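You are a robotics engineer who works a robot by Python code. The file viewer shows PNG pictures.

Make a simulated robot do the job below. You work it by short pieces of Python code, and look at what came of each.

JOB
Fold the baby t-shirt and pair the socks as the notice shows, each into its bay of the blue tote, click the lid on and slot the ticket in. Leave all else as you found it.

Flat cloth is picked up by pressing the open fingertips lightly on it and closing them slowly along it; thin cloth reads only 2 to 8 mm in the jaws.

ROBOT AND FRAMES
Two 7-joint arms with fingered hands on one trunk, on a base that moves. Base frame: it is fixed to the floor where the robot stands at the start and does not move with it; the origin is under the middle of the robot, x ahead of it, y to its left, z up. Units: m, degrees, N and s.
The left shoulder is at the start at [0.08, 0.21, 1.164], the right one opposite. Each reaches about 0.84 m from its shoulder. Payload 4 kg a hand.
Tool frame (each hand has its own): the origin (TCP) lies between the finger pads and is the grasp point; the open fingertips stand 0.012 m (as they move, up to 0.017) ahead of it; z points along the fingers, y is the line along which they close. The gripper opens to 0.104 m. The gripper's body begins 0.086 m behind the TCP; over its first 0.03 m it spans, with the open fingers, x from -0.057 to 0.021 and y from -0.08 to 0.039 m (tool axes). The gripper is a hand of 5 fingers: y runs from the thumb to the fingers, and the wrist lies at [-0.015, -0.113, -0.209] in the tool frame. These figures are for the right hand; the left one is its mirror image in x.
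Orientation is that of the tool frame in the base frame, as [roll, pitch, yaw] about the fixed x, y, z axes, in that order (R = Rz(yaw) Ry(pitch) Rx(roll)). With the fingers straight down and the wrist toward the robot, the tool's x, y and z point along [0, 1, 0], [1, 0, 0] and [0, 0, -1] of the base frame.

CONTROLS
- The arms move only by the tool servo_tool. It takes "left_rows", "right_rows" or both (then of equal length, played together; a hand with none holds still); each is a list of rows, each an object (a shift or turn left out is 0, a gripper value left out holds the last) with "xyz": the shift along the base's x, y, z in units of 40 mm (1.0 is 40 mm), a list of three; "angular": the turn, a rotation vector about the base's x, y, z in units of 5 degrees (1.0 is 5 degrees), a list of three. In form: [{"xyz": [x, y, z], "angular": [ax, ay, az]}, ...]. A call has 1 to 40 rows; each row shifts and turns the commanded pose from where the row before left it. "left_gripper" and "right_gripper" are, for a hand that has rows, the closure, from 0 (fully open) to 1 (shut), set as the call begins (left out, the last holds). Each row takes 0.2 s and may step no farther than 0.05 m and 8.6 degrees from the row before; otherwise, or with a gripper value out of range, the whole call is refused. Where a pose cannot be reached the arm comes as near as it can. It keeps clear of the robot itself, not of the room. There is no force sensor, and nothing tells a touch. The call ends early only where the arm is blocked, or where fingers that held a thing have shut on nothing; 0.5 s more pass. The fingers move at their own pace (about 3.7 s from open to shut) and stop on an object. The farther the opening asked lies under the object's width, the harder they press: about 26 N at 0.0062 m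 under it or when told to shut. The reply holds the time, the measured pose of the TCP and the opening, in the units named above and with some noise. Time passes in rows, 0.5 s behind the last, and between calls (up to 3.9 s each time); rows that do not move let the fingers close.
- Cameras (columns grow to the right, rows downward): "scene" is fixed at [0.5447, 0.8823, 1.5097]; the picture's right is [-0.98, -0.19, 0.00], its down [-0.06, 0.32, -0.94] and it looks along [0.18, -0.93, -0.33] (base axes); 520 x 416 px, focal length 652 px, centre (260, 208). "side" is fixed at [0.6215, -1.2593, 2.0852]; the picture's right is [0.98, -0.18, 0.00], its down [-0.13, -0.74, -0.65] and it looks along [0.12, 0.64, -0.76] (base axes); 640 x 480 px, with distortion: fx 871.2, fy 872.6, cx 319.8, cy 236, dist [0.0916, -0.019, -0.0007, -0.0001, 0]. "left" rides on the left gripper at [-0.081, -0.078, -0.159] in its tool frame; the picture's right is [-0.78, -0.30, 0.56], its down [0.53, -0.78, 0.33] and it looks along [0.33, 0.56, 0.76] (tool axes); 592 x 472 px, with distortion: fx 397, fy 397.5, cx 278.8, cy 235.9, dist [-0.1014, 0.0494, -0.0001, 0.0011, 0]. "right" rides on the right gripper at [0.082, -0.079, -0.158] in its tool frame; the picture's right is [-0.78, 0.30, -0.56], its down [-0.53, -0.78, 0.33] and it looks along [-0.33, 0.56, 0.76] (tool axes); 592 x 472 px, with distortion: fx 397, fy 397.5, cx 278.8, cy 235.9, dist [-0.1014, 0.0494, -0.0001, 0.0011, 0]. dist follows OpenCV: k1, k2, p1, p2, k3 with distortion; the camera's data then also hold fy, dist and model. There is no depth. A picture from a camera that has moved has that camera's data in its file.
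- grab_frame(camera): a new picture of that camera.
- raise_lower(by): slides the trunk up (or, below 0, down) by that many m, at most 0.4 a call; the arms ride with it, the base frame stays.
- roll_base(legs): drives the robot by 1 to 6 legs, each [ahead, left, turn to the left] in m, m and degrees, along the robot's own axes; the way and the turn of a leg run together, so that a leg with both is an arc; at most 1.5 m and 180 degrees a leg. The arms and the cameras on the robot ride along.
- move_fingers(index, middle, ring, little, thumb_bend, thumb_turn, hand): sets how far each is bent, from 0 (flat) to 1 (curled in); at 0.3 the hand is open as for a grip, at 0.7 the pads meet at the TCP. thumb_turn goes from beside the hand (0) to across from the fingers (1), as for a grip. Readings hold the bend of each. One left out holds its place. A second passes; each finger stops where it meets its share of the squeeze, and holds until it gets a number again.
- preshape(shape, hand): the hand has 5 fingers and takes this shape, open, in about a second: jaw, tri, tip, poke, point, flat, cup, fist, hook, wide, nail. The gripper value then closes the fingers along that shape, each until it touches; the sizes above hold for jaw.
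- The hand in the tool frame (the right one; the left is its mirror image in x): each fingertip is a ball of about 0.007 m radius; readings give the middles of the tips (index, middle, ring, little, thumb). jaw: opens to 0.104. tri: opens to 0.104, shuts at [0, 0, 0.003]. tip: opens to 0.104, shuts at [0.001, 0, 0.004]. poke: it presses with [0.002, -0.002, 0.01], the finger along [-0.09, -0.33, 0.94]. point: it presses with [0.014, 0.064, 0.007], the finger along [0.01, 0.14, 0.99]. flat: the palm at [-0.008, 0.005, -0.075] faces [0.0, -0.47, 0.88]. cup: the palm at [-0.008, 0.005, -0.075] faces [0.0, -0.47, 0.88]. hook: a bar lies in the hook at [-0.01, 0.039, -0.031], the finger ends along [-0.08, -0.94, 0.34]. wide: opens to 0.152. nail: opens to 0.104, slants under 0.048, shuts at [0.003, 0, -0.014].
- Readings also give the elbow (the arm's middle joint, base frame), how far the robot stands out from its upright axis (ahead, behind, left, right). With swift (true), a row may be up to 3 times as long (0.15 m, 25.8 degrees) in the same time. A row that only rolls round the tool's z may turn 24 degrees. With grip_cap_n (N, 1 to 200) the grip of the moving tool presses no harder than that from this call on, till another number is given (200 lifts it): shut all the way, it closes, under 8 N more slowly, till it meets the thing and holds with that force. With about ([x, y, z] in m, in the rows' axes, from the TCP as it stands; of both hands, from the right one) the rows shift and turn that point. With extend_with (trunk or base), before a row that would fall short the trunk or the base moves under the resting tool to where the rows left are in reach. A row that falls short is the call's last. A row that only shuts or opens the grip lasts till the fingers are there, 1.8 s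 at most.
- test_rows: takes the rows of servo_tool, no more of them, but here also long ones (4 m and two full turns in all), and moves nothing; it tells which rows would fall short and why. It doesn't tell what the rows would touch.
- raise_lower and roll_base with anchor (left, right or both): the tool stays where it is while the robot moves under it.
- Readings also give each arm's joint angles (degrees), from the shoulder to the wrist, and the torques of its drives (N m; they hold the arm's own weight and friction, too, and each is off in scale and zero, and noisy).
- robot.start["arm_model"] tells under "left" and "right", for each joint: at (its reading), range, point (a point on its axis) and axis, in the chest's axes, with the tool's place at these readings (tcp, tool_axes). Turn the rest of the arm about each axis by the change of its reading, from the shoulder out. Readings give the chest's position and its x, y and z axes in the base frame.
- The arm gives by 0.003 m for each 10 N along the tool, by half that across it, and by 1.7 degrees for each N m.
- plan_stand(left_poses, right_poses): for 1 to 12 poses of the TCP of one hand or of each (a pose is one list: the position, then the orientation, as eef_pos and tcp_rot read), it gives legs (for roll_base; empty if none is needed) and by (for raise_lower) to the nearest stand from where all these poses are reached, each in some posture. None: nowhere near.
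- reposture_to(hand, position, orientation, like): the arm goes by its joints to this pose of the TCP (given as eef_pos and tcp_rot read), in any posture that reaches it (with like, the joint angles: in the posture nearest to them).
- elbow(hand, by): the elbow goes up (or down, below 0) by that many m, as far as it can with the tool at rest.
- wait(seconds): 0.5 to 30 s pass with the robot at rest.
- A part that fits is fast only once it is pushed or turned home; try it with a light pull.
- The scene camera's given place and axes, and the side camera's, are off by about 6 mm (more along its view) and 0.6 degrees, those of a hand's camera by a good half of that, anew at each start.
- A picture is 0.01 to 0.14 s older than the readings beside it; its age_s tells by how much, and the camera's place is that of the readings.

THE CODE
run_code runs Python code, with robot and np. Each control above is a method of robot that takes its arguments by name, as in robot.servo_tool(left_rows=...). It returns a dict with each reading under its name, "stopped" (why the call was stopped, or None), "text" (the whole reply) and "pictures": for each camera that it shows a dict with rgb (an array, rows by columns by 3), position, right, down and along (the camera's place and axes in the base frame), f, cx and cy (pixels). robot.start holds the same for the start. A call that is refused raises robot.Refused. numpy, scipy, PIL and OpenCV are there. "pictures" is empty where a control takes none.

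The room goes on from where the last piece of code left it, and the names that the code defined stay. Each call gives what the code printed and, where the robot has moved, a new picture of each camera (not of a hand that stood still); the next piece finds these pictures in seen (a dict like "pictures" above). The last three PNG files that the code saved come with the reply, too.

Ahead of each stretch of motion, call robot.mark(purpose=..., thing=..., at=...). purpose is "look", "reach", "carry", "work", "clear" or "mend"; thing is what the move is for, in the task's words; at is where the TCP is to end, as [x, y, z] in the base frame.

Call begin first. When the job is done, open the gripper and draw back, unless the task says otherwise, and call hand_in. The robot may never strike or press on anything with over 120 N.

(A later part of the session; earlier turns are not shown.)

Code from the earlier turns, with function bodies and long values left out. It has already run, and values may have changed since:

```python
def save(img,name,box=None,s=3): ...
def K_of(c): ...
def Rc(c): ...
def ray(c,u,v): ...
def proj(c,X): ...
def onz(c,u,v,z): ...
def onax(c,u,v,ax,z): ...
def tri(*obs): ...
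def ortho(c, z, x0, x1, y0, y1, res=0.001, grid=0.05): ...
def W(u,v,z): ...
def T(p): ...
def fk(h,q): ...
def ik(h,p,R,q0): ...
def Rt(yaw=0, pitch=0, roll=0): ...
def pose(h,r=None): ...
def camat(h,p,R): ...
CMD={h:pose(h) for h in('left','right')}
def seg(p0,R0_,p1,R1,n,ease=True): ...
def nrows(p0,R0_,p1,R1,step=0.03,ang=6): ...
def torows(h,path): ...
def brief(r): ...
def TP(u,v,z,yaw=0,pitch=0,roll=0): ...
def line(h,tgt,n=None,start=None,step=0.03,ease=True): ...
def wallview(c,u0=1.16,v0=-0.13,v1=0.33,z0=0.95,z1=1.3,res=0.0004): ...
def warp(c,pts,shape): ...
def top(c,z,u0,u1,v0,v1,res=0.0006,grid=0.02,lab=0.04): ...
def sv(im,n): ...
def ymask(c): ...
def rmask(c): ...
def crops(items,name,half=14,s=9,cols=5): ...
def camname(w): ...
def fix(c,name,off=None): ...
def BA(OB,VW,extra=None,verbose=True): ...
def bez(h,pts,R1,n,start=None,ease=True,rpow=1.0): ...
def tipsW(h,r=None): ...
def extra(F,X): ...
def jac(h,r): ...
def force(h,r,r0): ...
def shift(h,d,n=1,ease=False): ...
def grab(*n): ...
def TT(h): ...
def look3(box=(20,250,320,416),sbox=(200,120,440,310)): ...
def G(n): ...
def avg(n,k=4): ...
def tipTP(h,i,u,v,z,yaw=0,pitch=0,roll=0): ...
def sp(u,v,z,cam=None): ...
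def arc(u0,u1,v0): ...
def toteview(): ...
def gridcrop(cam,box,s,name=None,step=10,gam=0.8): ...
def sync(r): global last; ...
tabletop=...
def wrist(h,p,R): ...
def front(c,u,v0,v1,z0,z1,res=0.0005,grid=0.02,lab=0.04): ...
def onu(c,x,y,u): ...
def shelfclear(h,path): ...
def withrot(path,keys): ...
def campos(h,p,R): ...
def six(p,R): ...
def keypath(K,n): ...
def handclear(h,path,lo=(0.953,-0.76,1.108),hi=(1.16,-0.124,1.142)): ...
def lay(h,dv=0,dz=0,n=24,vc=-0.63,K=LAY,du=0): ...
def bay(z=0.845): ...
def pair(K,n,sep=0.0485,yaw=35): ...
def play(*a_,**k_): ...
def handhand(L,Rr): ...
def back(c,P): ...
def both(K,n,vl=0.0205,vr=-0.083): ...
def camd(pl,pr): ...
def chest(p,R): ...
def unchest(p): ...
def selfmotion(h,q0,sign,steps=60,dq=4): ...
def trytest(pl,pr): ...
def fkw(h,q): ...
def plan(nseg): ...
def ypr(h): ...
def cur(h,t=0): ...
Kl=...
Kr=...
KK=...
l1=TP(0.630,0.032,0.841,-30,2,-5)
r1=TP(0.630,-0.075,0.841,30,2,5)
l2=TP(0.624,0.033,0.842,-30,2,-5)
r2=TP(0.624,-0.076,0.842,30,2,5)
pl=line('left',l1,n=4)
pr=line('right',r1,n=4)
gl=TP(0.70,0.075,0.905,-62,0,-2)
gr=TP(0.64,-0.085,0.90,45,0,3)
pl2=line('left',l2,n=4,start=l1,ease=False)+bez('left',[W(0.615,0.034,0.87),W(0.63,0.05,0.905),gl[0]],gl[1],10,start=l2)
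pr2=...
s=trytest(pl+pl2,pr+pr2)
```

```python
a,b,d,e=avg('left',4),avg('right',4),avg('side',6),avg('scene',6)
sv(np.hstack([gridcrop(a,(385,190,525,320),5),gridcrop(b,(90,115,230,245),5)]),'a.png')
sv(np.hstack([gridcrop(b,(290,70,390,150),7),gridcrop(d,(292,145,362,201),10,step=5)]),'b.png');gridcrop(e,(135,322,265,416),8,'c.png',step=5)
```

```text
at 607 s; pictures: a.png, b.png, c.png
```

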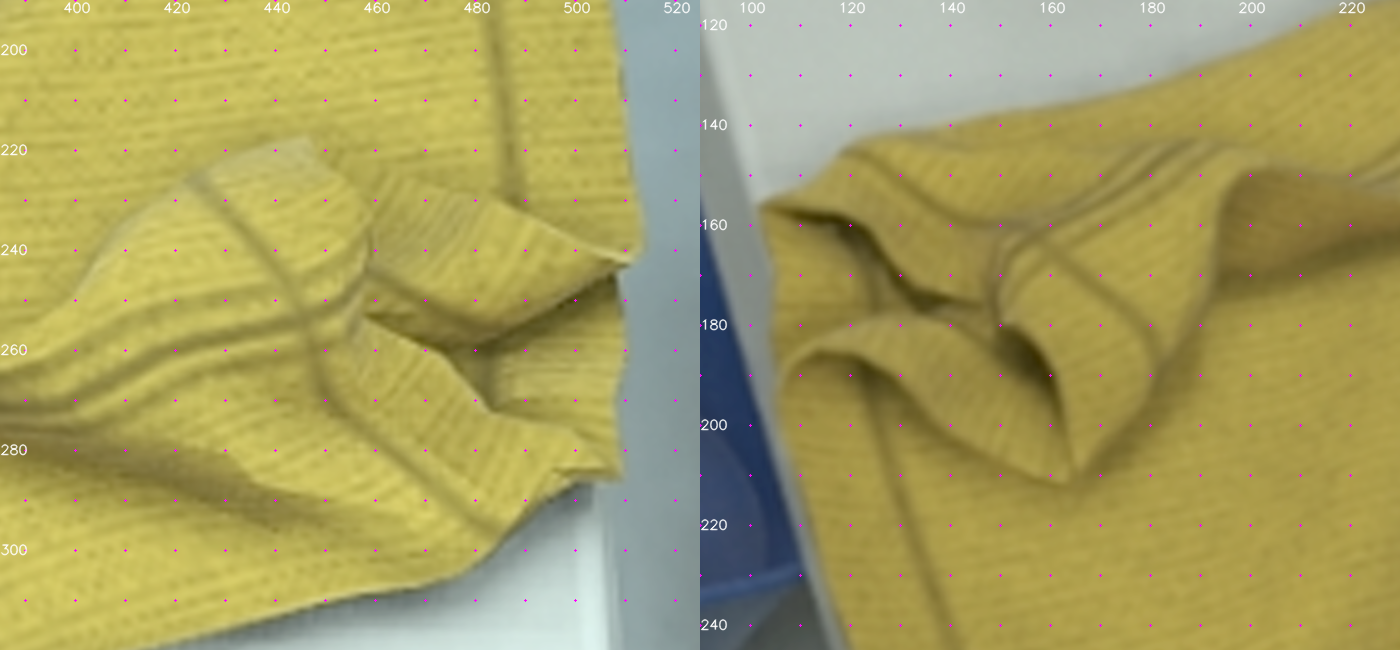

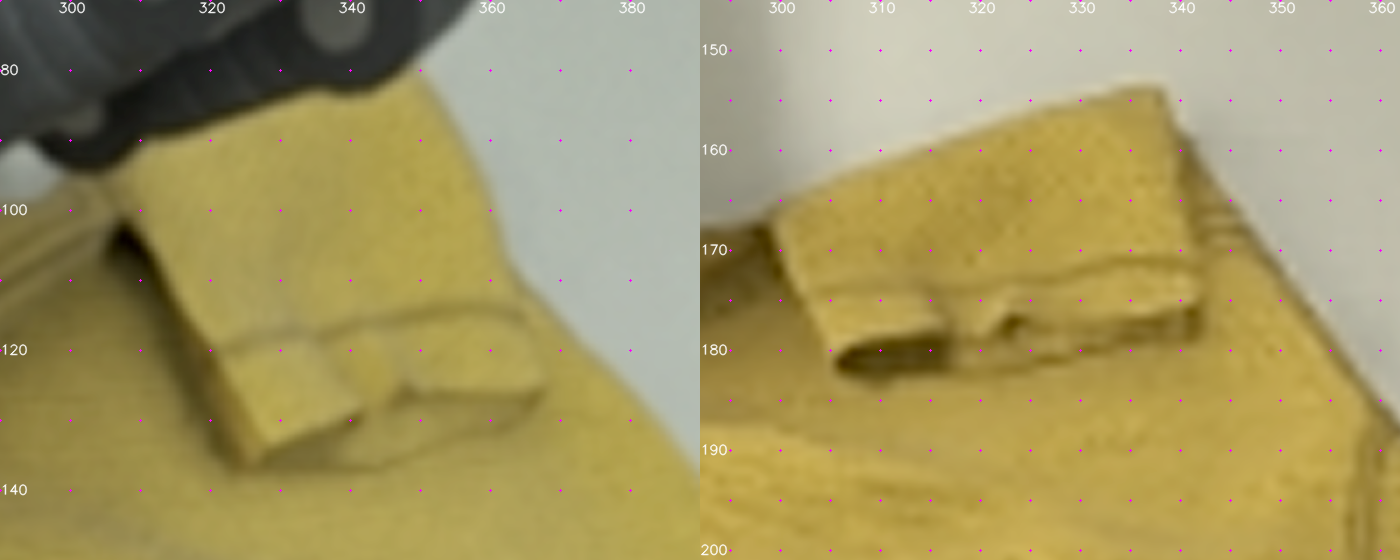

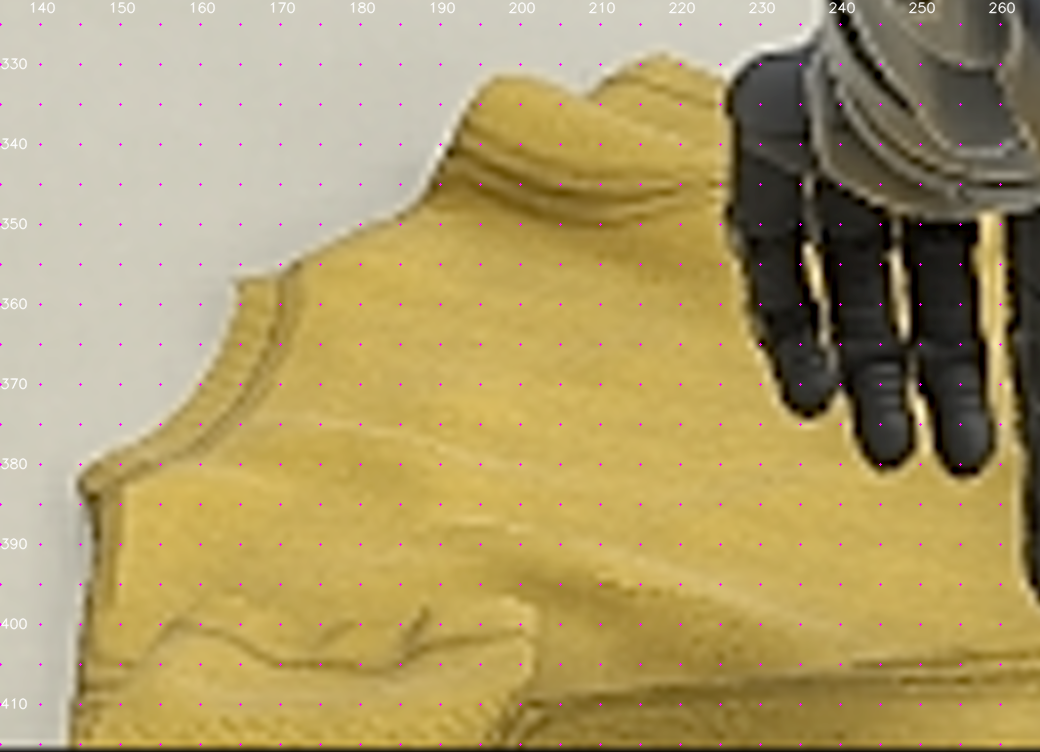

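```python
for nm,obs in dict(flaptip=((a,447,218),(b,165,212)),seamend=((a,457,251),(b,150,178)),seamstitch=((a,447,253),(b,155,160)),hemL=((a,509,285),(b,102,156)),cuffnear=((b,327,134),(d,305.5,181),(e,201,398)),cufffar=((b,367,125),(d,342,175.5),(e,157,400)),cuffmid=((b,347,126),(d,323,177),(e,177,405))).items():
    X,res=tri(*obs);print(nm,T(X).round(4),res)
```

```text
flaptip [0.6395 0.0027 0.8267] [0.0001, 0.0001]
seamend [0.6341 0.0263 0.8325] [0.0004, 0.0004]
seamstitch [0.6365 0.032  0.8458] [0.0004, 0.0004]
hemL [0.6085 0.0469 0.8302] [0.0001, 0.0001]
cuffnear [0.8188 0.0532 0.8333] [0.0009, 0.0013, 0.002]
cufffar [0.8947 0.0692 0.8261] [0.0015, 0.0018, 0.0015]
cuffmid [0.8574 0.0683 0.8256] [0.0037, 0.0032, 0.0028]
at 607 s; pictures: none, as the robot has not moved
```

```python
l00=TP(0.862,0.068,0.8352,-75,3,0);l0=TP(0.860,0.078,0.8352,-75,3,0)
r0=TP(0.645,0.031,0.841,82,0,0)
pl=bez('left',[W(0.80,0.07,0.905),W(0.862,0.068,0.885),l00[0]],l00[1],15)
pr=bez('right',[W(0.645,-0.01,0.90),W(0.645,0.031,0.885),r0[0]],r0[1],15,rpow=1.5)
gl=TP(0.830,-0.032,0.855,-100,-12,0);gr=TP(0.624,0.013,0.848,88,22,0)
fl=bez('left',[W(0.858,0.078,0.885),W(0.845,0.035,0.925),W(0.832,-0.02,0.895),gl[0]],gl[1],18,start=l0)
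fr=bez('right',[W(0.636,0.036,0.862),W(0.626,0.022,0.864),gr[0]],gr[1],18,start=r0)
s=trytest(pl+[l0]+fl,pr+[r0]+fr);print(s,handhand(pl+fl,pr+fr))
if 'every' in s:
    robot.mark(purpose="reach",thing="baby t-shirt",at=l0[0].tolist())
    r=play(left=pl,right=pr,lg=0.72,rg=0.72)
    r=play(left=line('left',l0,n=4,ease=False)+[l0]*3,right=[r0]*7,lg=1,rg=1)
    a,b=avg('left',2),avg('right',2)
    save(np.hstack([a['rgb'][200:440,200:440],b['rgb'][200:440,120:360]]),'c.png',None,3)
```

```text
every row is in reach 0.07
t=611.0 stopped=None
 left T=[0.8616 0.0679 0.8365] cmd=[0.862  0.068  0.8352] gap=0.0286 elbowT=[0.556 0.275 0.989] q=[19.8, 63.6, -48.9, 47.0, 77.7, -77.6, -62.7]
 right T=[0.6447 0.0306 0.8411] cmd=[0.645 0.031 0.841] gap=0.0305 elbowT=[ 0.529 -0.341  0.944] q=[18.7, 52.1, -70.3, 95.1, 63.3, -73.6, -18.6]
t=612.9 stopped=None
 left T=[0.8594 0.0779 0.8362] cmd=[0.86   0.078  0.8352] gap=0.0 elbowT=[0.554 0.28  0.987] q=[21.1, 63.2, -48.7, 47.6, 77.6, -78.4, -63.4]
 right T=[0.6445 0.0306 0.8408] cmd=[0.645 0.031 0.841] gap=0.0 elbowT=[ 0.529 -0.341  0.944] q=[18.7, 52.0, -70.4, 95.1, 63.3, -73.6, -18.6]
at 613 s; pictures: scene, right, left, side, c.png
```

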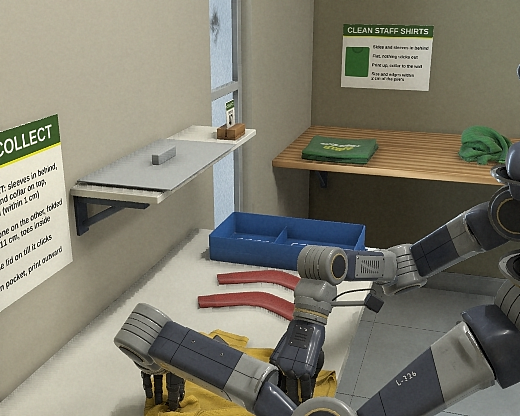

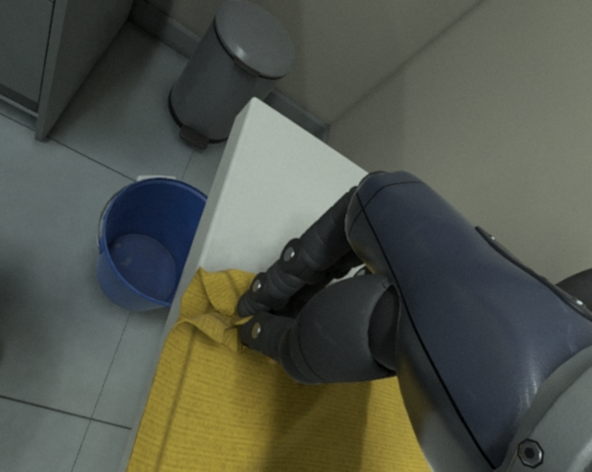

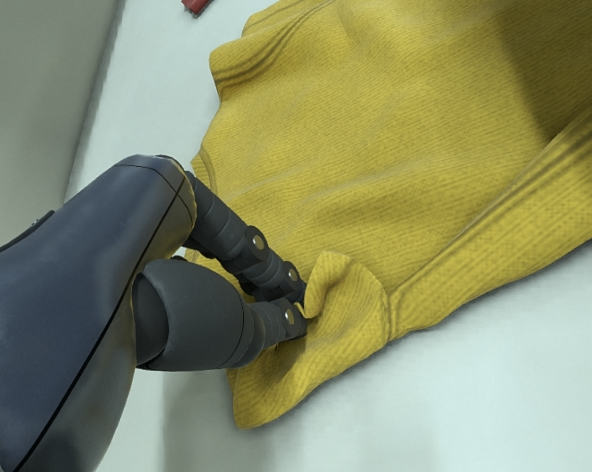

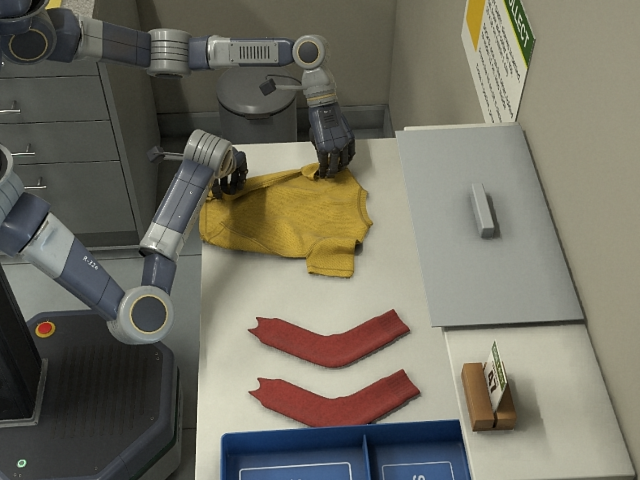

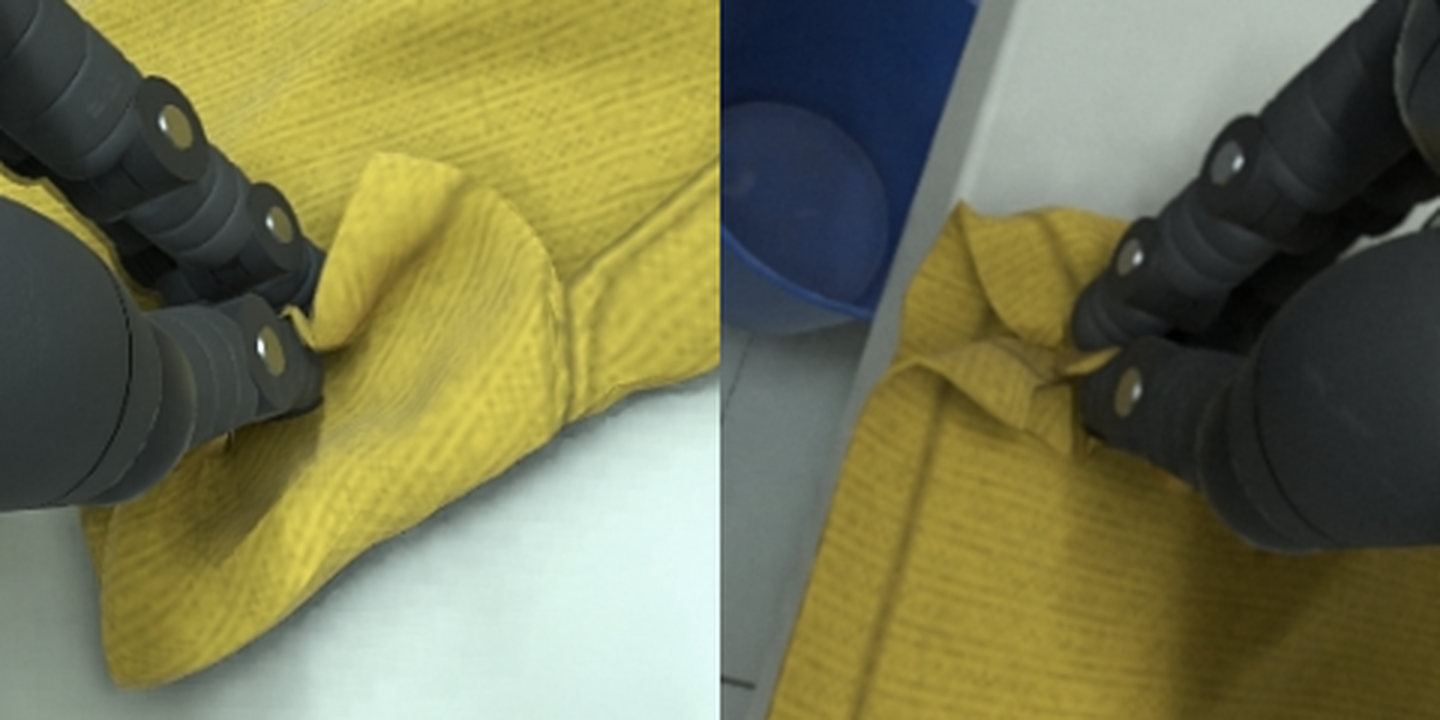

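```python
robot.mark(purpose="work",thing="baby t-shirt",at=gl[0].tolist())
r=play(left=fl,right=fr)
def tt(z=0.828):
    a,b,d=avg('left',2),avg('right',2),avg('side',4)
    f=lambda c:top(c,z,0.57,0.97,-0.21,0.15,res=0.0004)
    sv(f(d),'c.png');sv(f(a),'a.png');sv(f(b),'b.png');return a,b,d
a,b,d=tt()
```

```text
t=617.6 stopped=None
 left T=[ 0.8297 -0.033   0.8554] cmd=[ 0.83  -0.032  0.855] gap=0.0 elbowT=[0.6   0.189 1.042] q=[0.2, 74.2, -54.8, 36.1, 75.9, -87.4, -70.3]
 right T=[0.624  0.0122 0.8474] cmd=[0.624 0.013 0.848] gap=0.0 elbowT=[ 0.432 -0.367  0.885] q=[38.7, 34.9, -71.5, 100.8, 77.0, -66.8, -47.4]
at 618 s; pictures: scene, right, left, side, c.png, a.png, b.png
```

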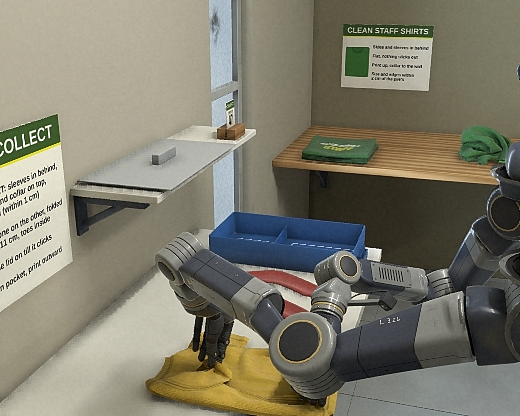

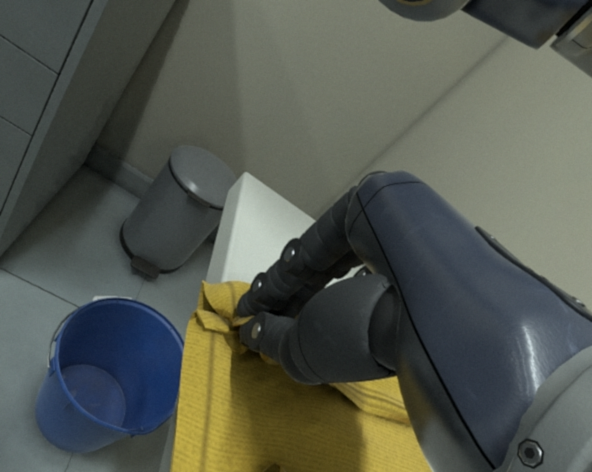

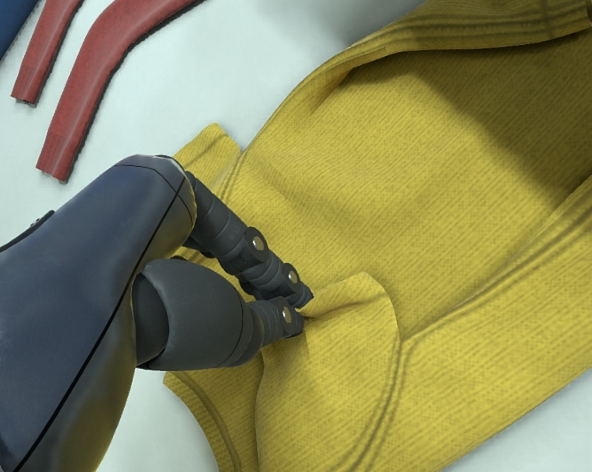

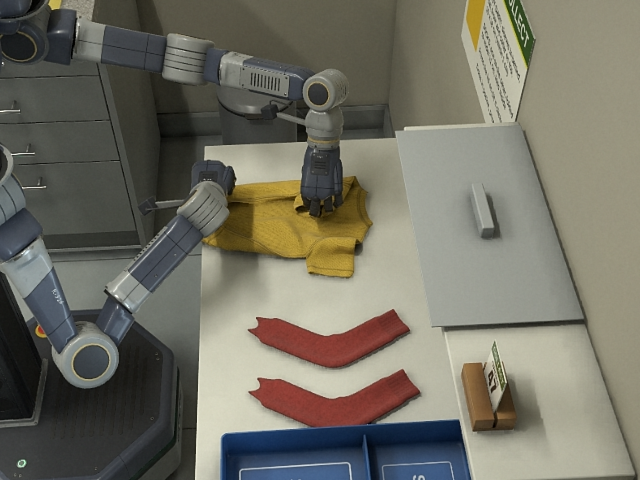

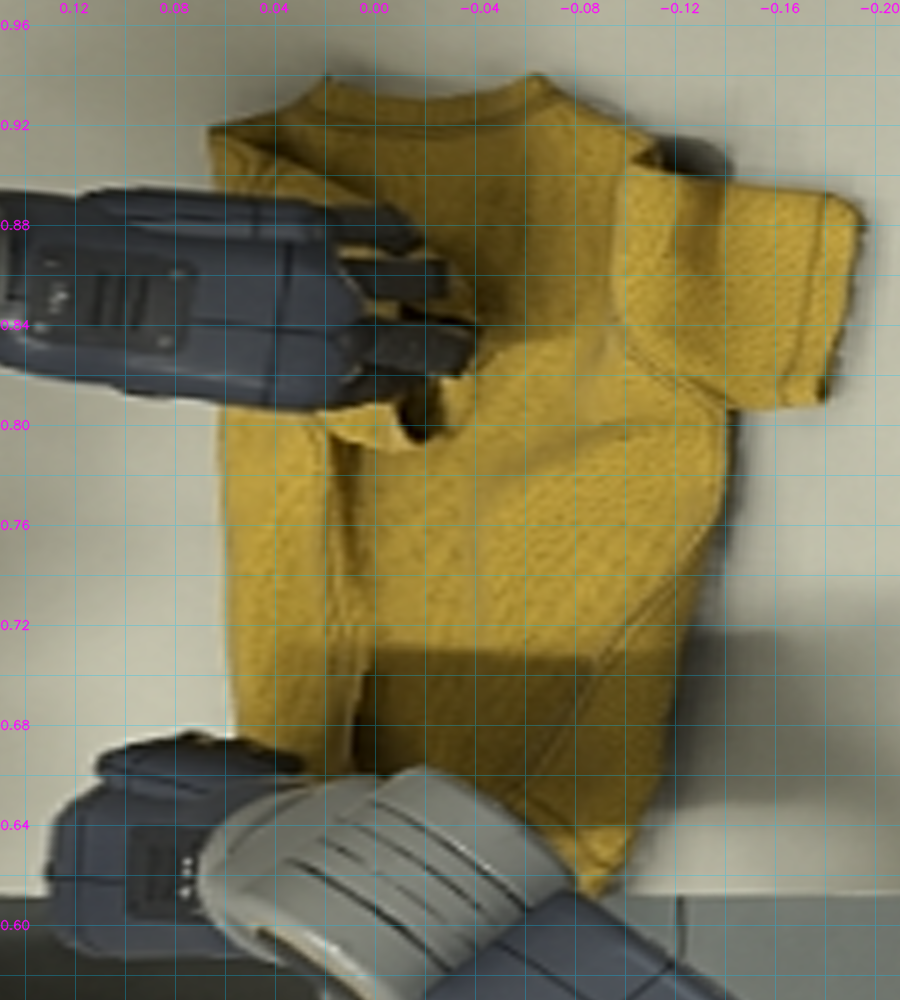

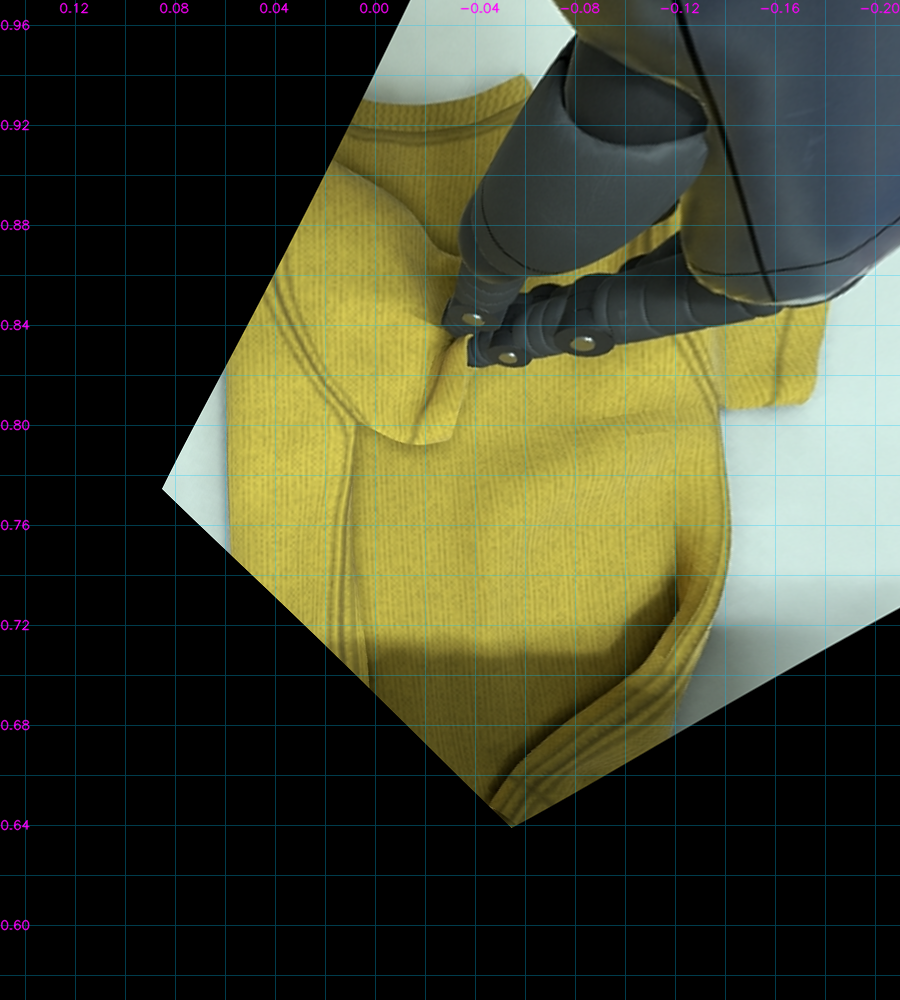

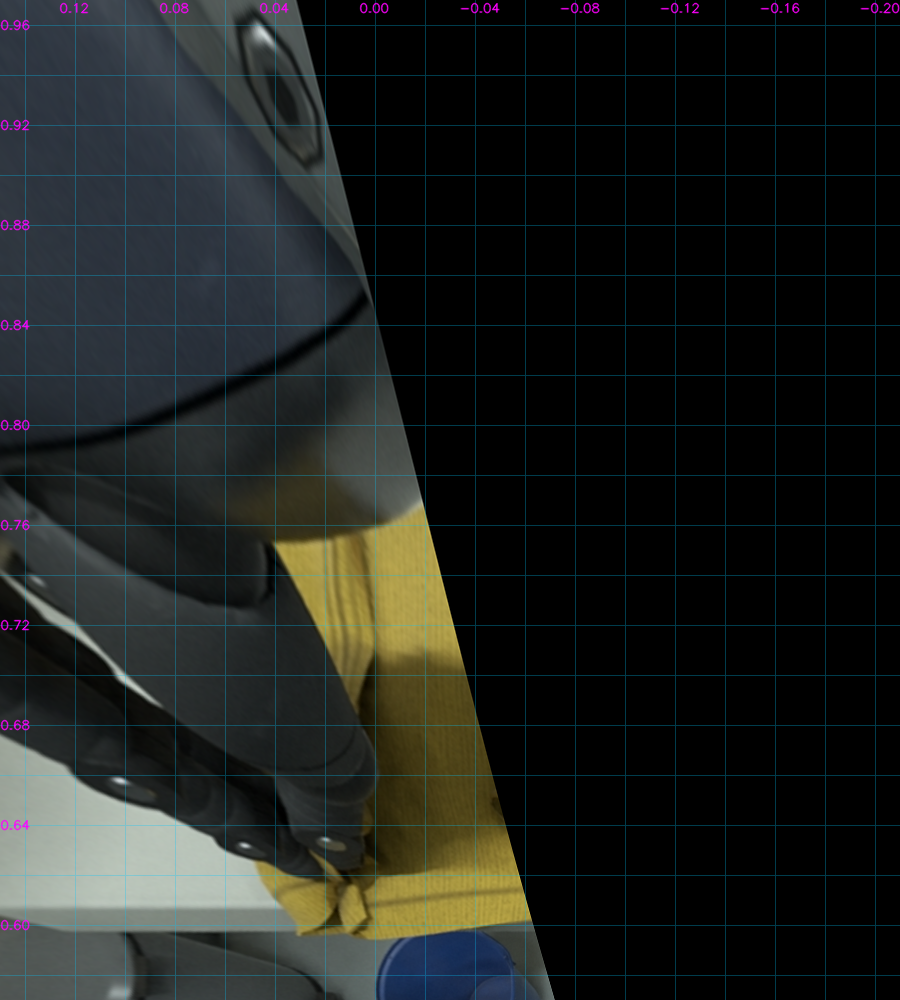

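```python
l1=TP(0.832,-0.051,0.853,-98,-10,0);r1=TP(0.624,0.015,0.847,88,22,0)
r=play(left=line('left',l1,n=5),right=line('right',r1,n=5))
a,b,d=tt()
```

```text
t=618.9 stopped=None
 left T=[ 0.8323 -0.0522  0.853 ] cmd=[ 0.832 -0.051  0.853] gap=0.0 elbowT=[0.6   0.176 1.042] q=[-2.3, 74.3, -53.6, 33.3, 76.2, -85.2, -69.5]
 right T=[0.6234 0.0133 0.847 ] cmd=[0.624 0.015 0.847] gap=0.0 elbowT=[ 0.432 -0.367  0.885] q=[38.5, 34.8, -71.6, 100.9, 76.8, -66.6, -47.2]
at 620 s; pictures: scene, left, side, c.png, a.png, b.png
```

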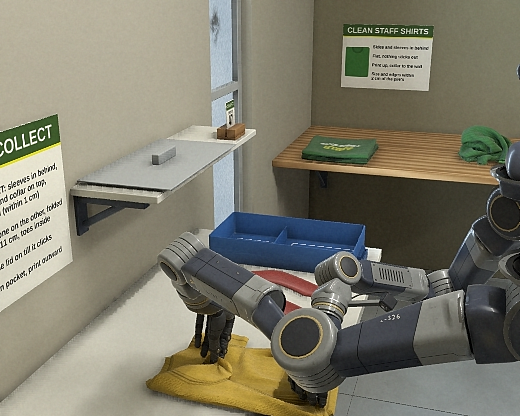

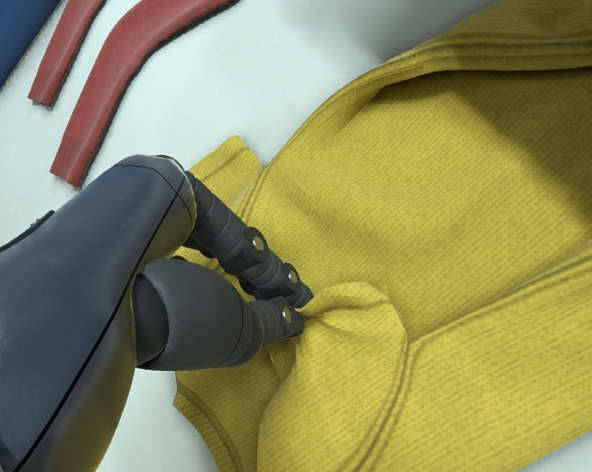

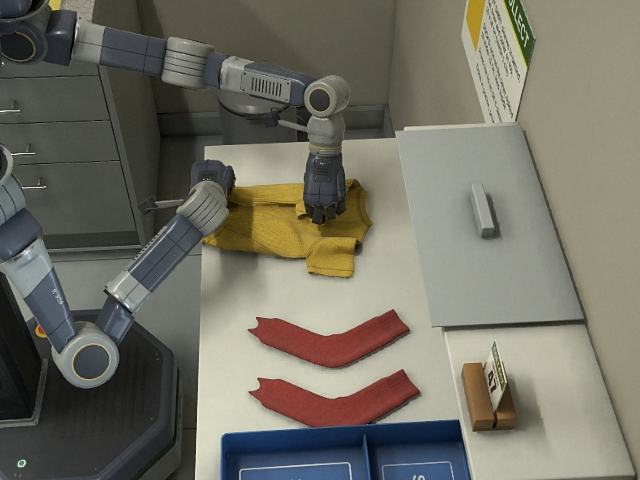

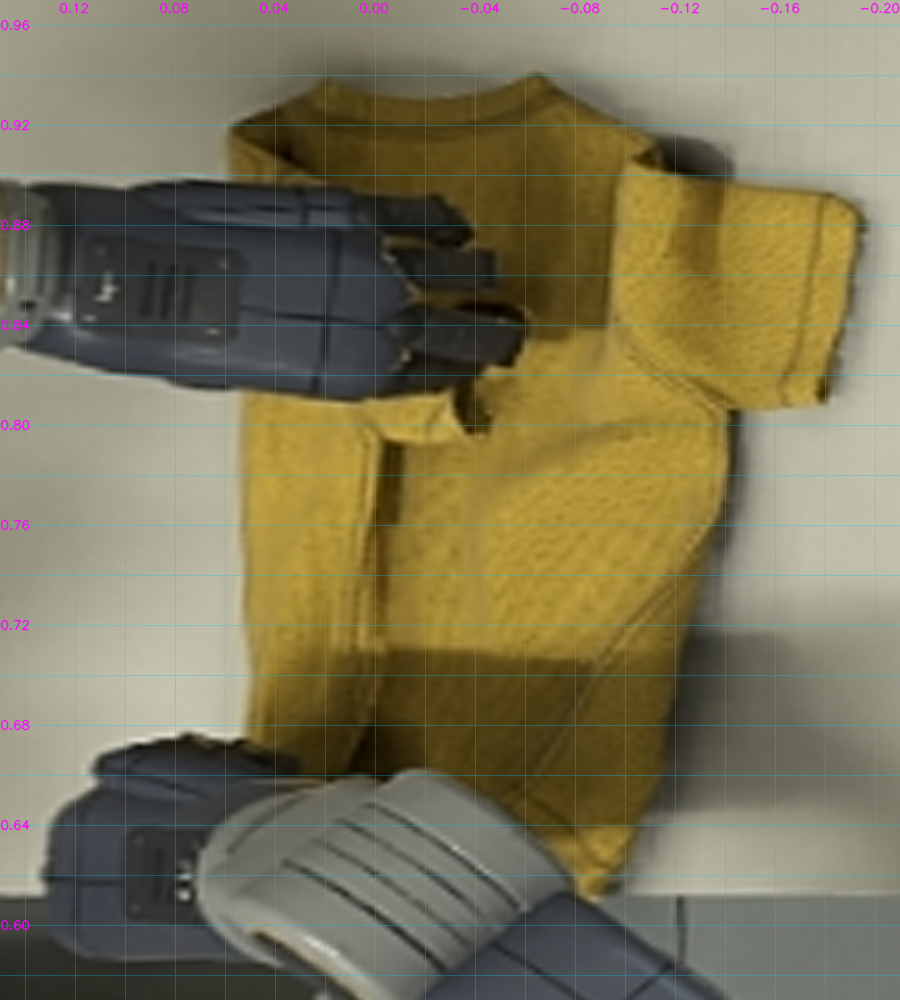

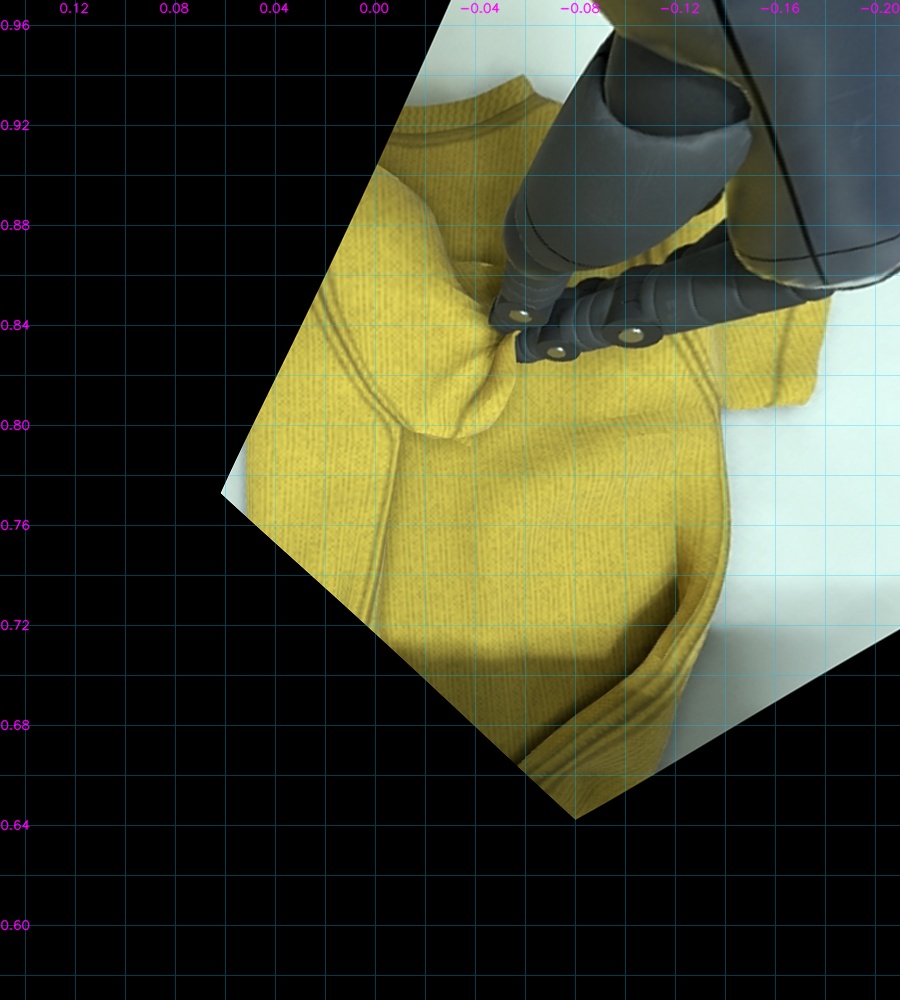

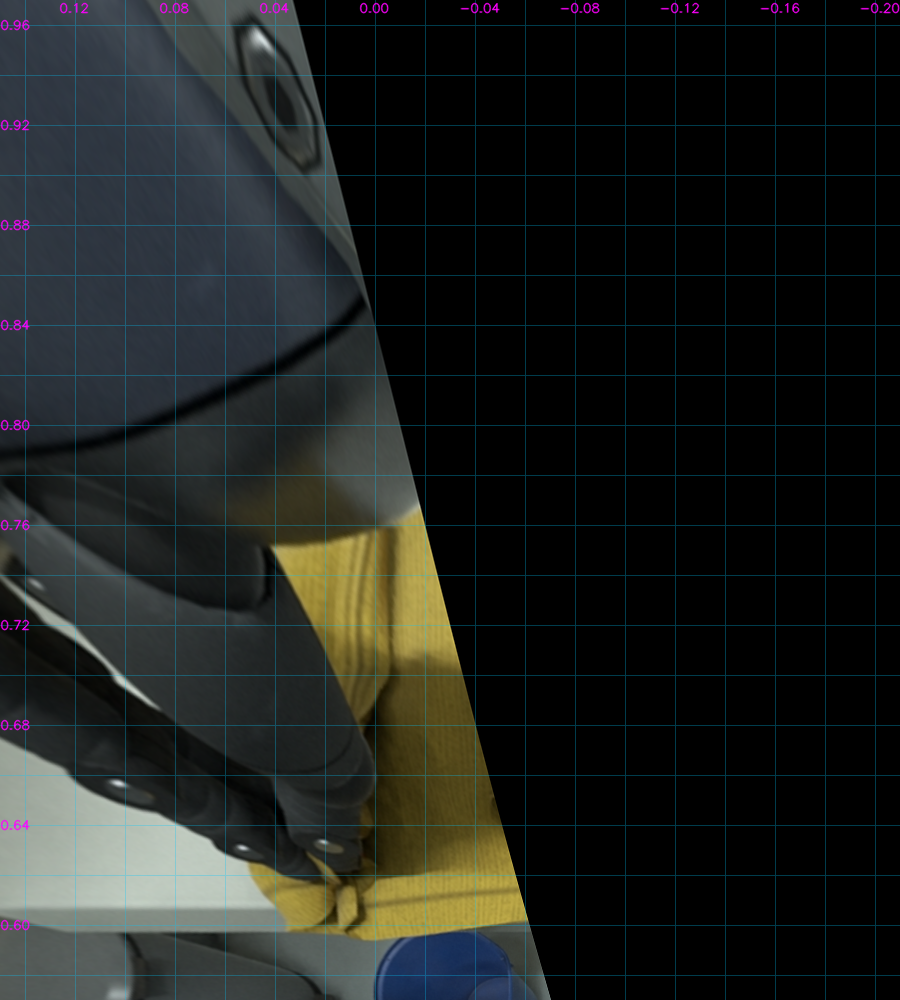

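```python
for h in ('left','right'):
    print(h, np.round(T(CMD[h][0]),4), np.round(ypr(h),1))
tt(0.835)
```

```text
left [ 0.832 -0.051  0.853] [-98. -10.   0.]
right [0.624 0.015 0.847] [88. 22.  0.]
at 620 s; pictures: c.png, a.png, b.png
```

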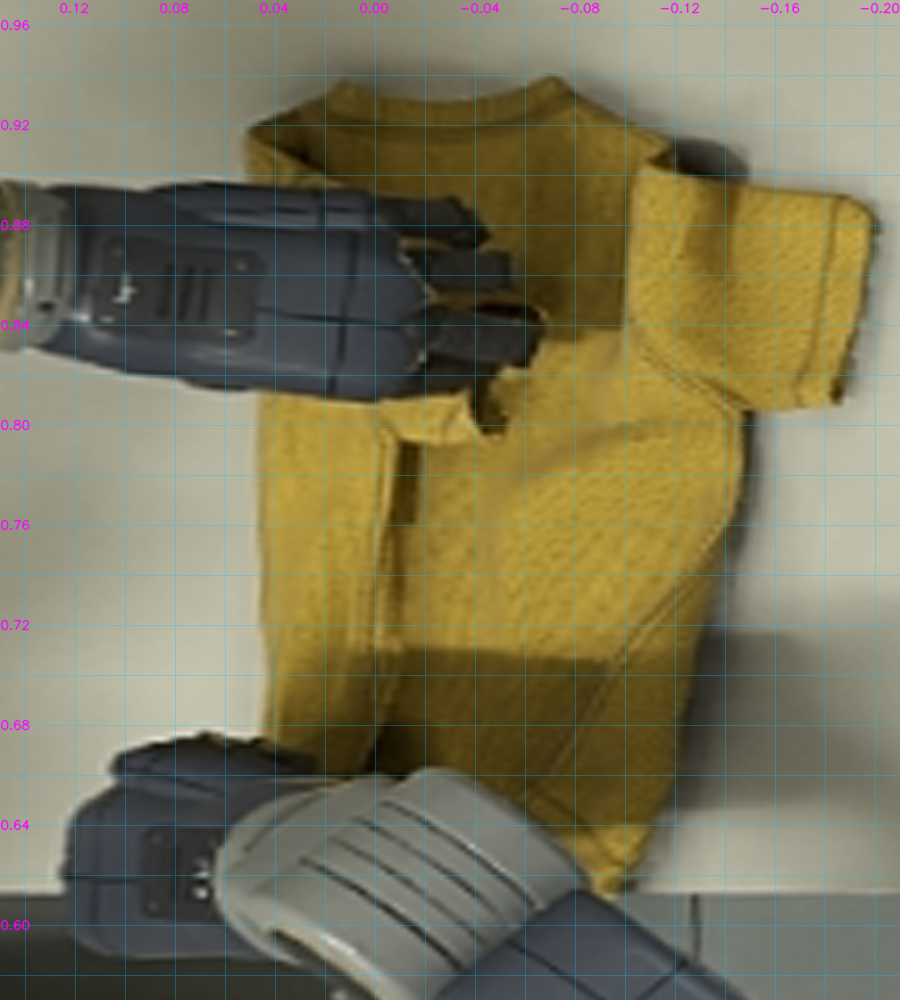

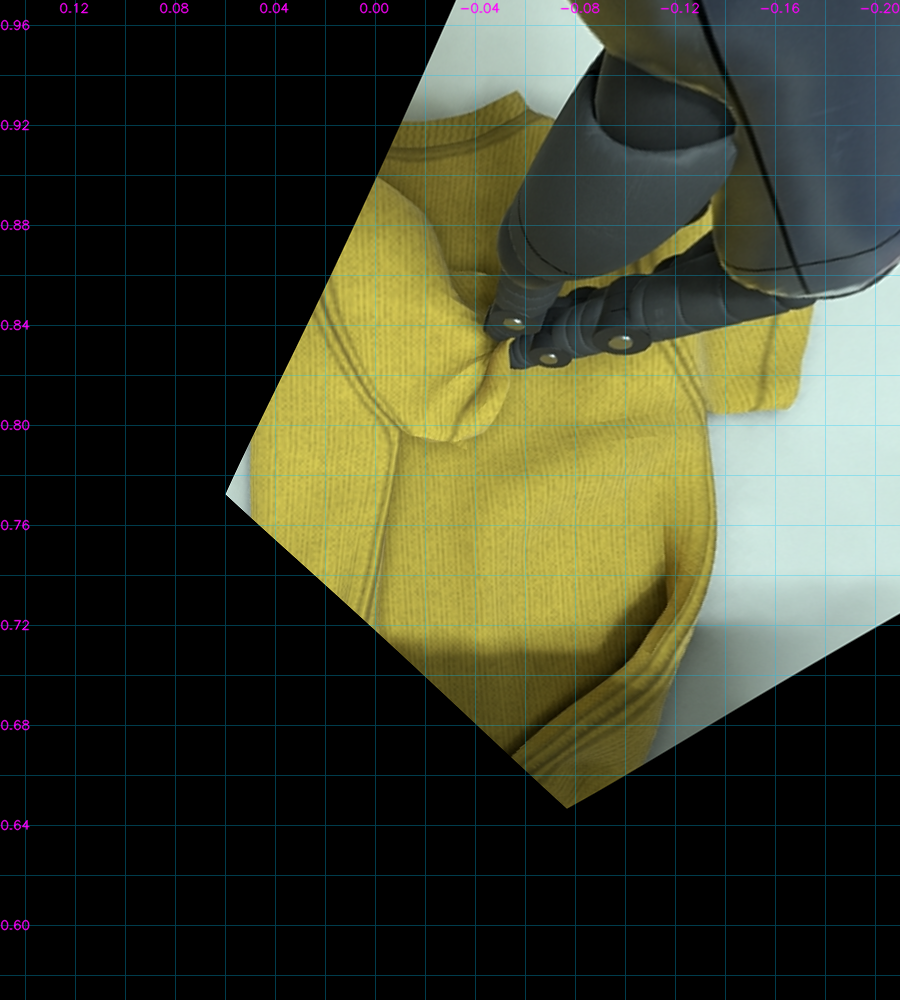

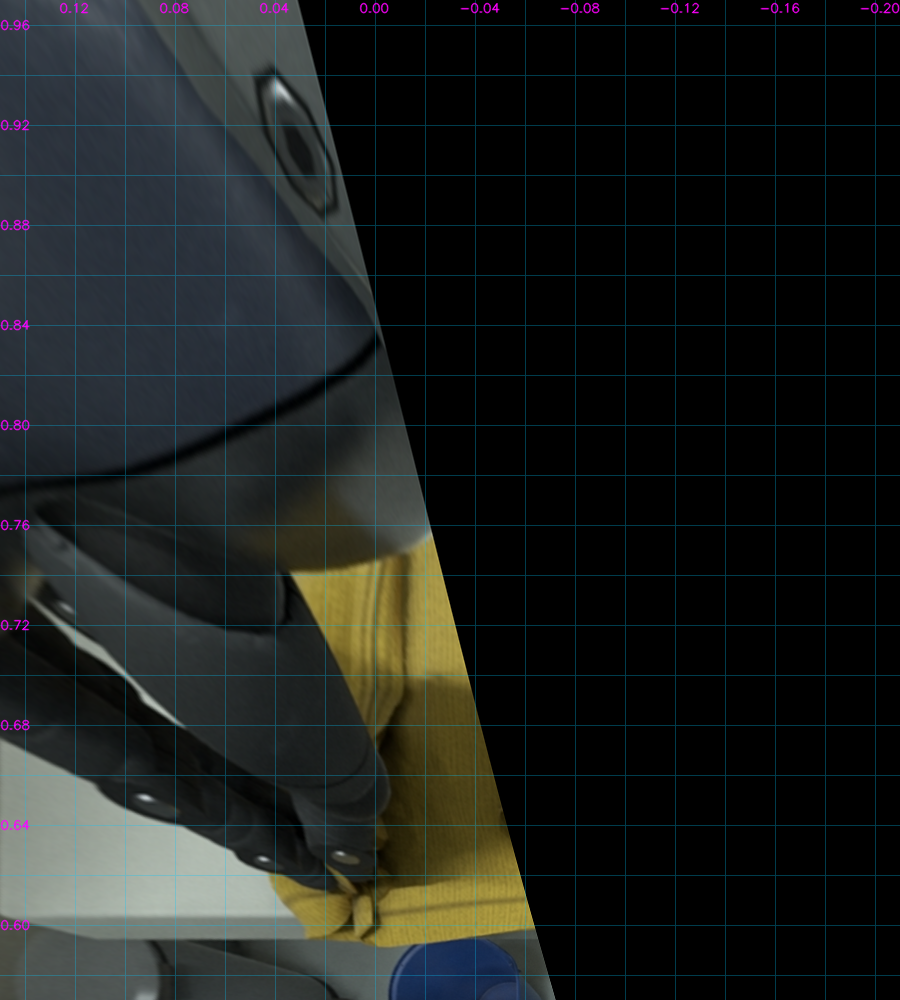

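```python
import linecache
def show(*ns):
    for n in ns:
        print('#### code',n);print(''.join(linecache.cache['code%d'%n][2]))
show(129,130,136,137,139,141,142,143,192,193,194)
```

```text
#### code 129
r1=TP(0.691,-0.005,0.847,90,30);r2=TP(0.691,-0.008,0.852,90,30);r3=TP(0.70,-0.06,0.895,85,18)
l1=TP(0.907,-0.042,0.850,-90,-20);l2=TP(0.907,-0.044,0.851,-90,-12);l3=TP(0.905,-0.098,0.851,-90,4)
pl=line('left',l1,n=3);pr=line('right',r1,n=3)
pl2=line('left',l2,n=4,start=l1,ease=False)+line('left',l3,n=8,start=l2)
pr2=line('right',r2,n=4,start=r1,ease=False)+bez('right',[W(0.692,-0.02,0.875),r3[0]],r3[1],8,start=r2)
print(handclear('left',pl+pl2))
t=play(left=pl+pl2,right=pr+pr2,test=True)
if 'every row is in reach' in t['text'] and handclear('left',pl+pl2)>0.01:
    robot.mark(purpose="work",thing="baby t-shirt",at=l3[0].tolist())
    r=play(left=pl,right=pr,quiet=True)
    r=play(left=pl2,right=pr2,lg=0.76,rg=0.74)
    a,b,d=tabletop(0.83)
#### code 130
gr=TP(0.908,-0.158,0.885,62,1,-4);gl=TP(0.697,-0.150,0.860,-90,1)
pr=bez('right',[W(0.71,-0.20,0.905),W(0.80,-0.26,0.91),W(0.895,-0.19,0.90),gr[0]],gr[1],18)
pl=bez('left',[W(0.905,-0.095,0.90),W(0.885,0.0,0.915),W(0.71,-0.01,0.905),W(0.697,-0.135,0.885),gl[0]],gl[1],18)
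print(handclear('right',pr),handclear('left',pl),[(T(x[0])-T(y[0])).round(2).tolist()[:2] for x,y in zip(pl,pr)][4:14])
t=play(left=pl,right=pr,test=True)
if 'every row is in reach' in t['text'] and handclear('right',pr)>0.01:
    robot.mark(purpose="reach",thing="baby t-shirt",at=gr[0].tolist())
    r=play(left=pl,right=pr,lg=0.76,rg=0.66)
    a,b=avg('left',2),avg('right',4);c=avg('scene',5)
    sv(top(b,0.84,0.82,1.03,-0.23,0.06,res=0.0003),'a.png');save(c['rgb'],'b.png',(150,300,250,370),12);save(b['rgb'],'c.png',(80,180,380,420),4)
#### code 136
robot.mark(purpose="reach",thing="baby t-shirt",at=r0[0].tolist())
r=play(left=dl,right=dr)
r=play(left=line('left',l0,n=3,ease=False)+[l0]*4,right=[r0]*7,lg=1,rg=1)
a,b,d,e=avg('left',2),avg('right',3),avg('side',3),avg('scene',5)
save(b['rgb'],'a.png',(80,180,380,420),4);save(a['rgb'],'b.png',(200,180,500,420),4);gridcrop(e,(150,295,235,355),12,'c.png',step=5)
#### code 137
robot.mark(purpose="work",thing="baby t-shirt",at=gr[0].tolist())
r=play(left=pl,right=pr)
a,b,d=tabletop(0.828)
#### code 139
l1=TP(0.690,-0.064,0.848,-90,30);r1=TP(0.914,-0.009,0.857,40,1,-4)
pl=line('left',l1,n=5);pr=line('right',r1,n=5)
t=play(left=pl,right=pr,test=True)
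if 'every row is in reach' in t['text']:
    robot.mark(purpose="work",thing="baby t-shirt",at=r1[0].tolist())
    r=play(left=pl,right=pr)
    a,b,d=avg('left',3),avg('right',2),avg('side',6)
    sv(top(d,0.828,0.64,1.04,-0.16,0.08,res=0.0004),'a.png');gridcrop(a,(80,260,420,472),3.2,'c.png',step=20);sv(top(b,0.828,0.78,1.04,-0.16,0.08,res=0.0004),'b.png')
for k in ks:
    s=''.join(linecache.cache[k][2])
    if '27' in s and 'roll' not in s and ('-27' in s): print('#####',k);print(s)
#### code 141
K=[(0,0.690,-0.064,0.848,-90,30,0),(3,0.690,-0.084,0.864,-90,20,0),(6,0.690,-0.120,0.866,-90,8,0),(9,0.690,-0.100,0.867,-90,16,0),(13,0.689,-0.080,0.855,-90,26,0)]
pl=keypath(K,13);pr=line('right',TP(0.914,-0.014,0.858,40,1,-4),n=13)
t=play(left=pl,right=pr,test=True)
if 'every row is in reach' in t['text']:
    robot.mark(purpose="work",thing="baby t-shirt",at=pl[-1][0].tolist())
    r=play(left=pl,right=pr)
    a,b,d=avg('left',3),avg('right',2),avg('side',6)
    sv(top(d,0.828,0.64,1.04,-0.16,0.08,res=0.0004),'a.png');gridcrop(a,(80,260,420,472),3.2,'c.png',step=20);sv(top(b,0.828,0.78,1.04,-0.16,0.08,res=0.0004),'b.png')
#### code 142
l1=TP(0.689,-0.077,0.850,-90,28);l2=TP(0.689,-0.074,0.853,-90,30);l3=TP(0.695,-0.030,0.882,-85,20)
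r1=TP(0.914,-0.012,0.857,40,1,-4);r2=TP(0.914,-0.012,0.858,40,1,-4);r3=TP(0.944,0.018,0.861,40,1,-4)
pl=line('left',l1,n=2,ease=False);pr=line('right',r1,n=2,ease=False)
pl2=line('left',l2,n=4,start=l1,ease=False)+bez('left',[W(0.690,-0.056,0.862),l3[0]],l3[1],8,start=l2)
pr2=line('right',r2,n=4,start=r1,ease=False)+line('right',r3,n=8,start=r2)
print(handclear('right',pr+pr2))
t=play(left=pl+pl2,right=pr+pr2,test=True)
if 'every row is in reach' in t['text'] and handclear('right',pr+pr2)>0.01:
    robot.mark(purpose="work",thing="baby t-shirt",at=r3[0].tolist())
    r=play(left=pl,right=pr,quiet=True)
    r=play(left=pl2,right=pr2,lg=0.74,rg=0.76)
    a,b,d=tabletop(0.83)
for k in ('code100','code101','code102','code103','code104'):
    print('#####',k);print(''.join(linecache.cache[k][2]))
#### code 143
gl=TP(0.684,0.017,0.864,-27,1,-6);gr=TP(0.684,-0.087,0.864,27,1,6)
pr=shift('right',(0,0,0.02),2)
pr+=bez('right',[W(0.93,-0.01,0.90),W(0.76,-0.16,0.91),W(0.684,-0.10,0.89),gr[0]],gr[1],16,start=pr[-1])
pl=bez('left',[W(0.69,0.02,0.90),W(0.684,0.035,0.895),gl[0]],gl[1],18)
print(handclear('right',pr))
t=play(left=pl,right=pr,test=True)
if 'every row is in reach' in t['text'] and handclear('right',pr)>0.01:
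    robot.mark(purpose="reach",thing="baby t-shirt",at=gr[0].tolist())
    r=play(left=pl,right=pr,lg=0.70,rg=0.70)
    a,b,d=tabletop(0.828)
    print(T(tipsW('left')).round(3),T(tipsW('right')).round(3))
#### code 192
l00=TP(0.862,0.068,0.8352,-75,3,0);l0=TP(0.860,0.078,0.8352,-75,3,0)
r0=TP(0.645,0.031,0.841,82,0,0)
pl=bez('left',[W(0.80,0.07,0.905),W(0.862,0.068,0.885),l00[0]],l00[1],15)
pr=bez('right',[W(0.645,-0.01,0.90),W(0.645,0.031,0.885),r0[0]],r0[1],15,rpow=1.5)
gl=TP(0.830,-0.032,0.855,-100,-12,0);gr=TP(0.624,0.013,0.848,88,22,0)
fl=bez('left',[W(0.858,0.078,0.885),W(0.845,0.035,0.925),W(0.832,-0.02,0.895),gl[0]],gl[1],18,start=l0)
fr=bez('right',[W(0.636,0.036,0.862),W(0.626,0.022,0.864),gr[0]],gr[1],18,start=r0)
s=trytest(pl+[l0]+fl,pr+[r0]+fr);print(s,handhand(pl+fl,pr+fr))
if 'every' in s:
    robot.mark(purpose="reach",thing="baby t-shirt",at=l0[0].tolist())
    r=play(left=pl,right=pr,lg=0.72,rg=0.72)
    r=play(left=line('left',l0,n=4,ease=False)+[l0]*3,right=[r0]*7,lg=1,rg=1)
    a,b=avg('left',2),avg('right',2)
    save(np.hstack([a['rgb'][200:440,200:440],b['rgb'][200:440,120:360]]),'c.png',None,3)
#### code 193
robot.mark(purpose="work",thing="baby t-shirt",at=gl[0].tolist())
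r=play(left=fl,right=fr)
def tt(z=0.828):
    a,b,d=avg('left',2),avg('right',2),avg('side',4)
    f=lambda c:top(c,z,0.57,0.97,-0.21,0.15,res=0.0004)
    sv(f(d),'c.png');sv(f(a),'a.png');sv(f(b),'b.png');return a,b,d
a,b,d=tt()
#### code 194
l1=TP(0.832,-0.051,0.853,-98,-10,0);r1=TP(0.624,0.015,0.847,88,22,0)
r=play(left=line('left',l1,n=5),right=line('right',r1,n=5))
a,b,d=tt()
at 620 s; pictures: none, as the robot has not moved
```

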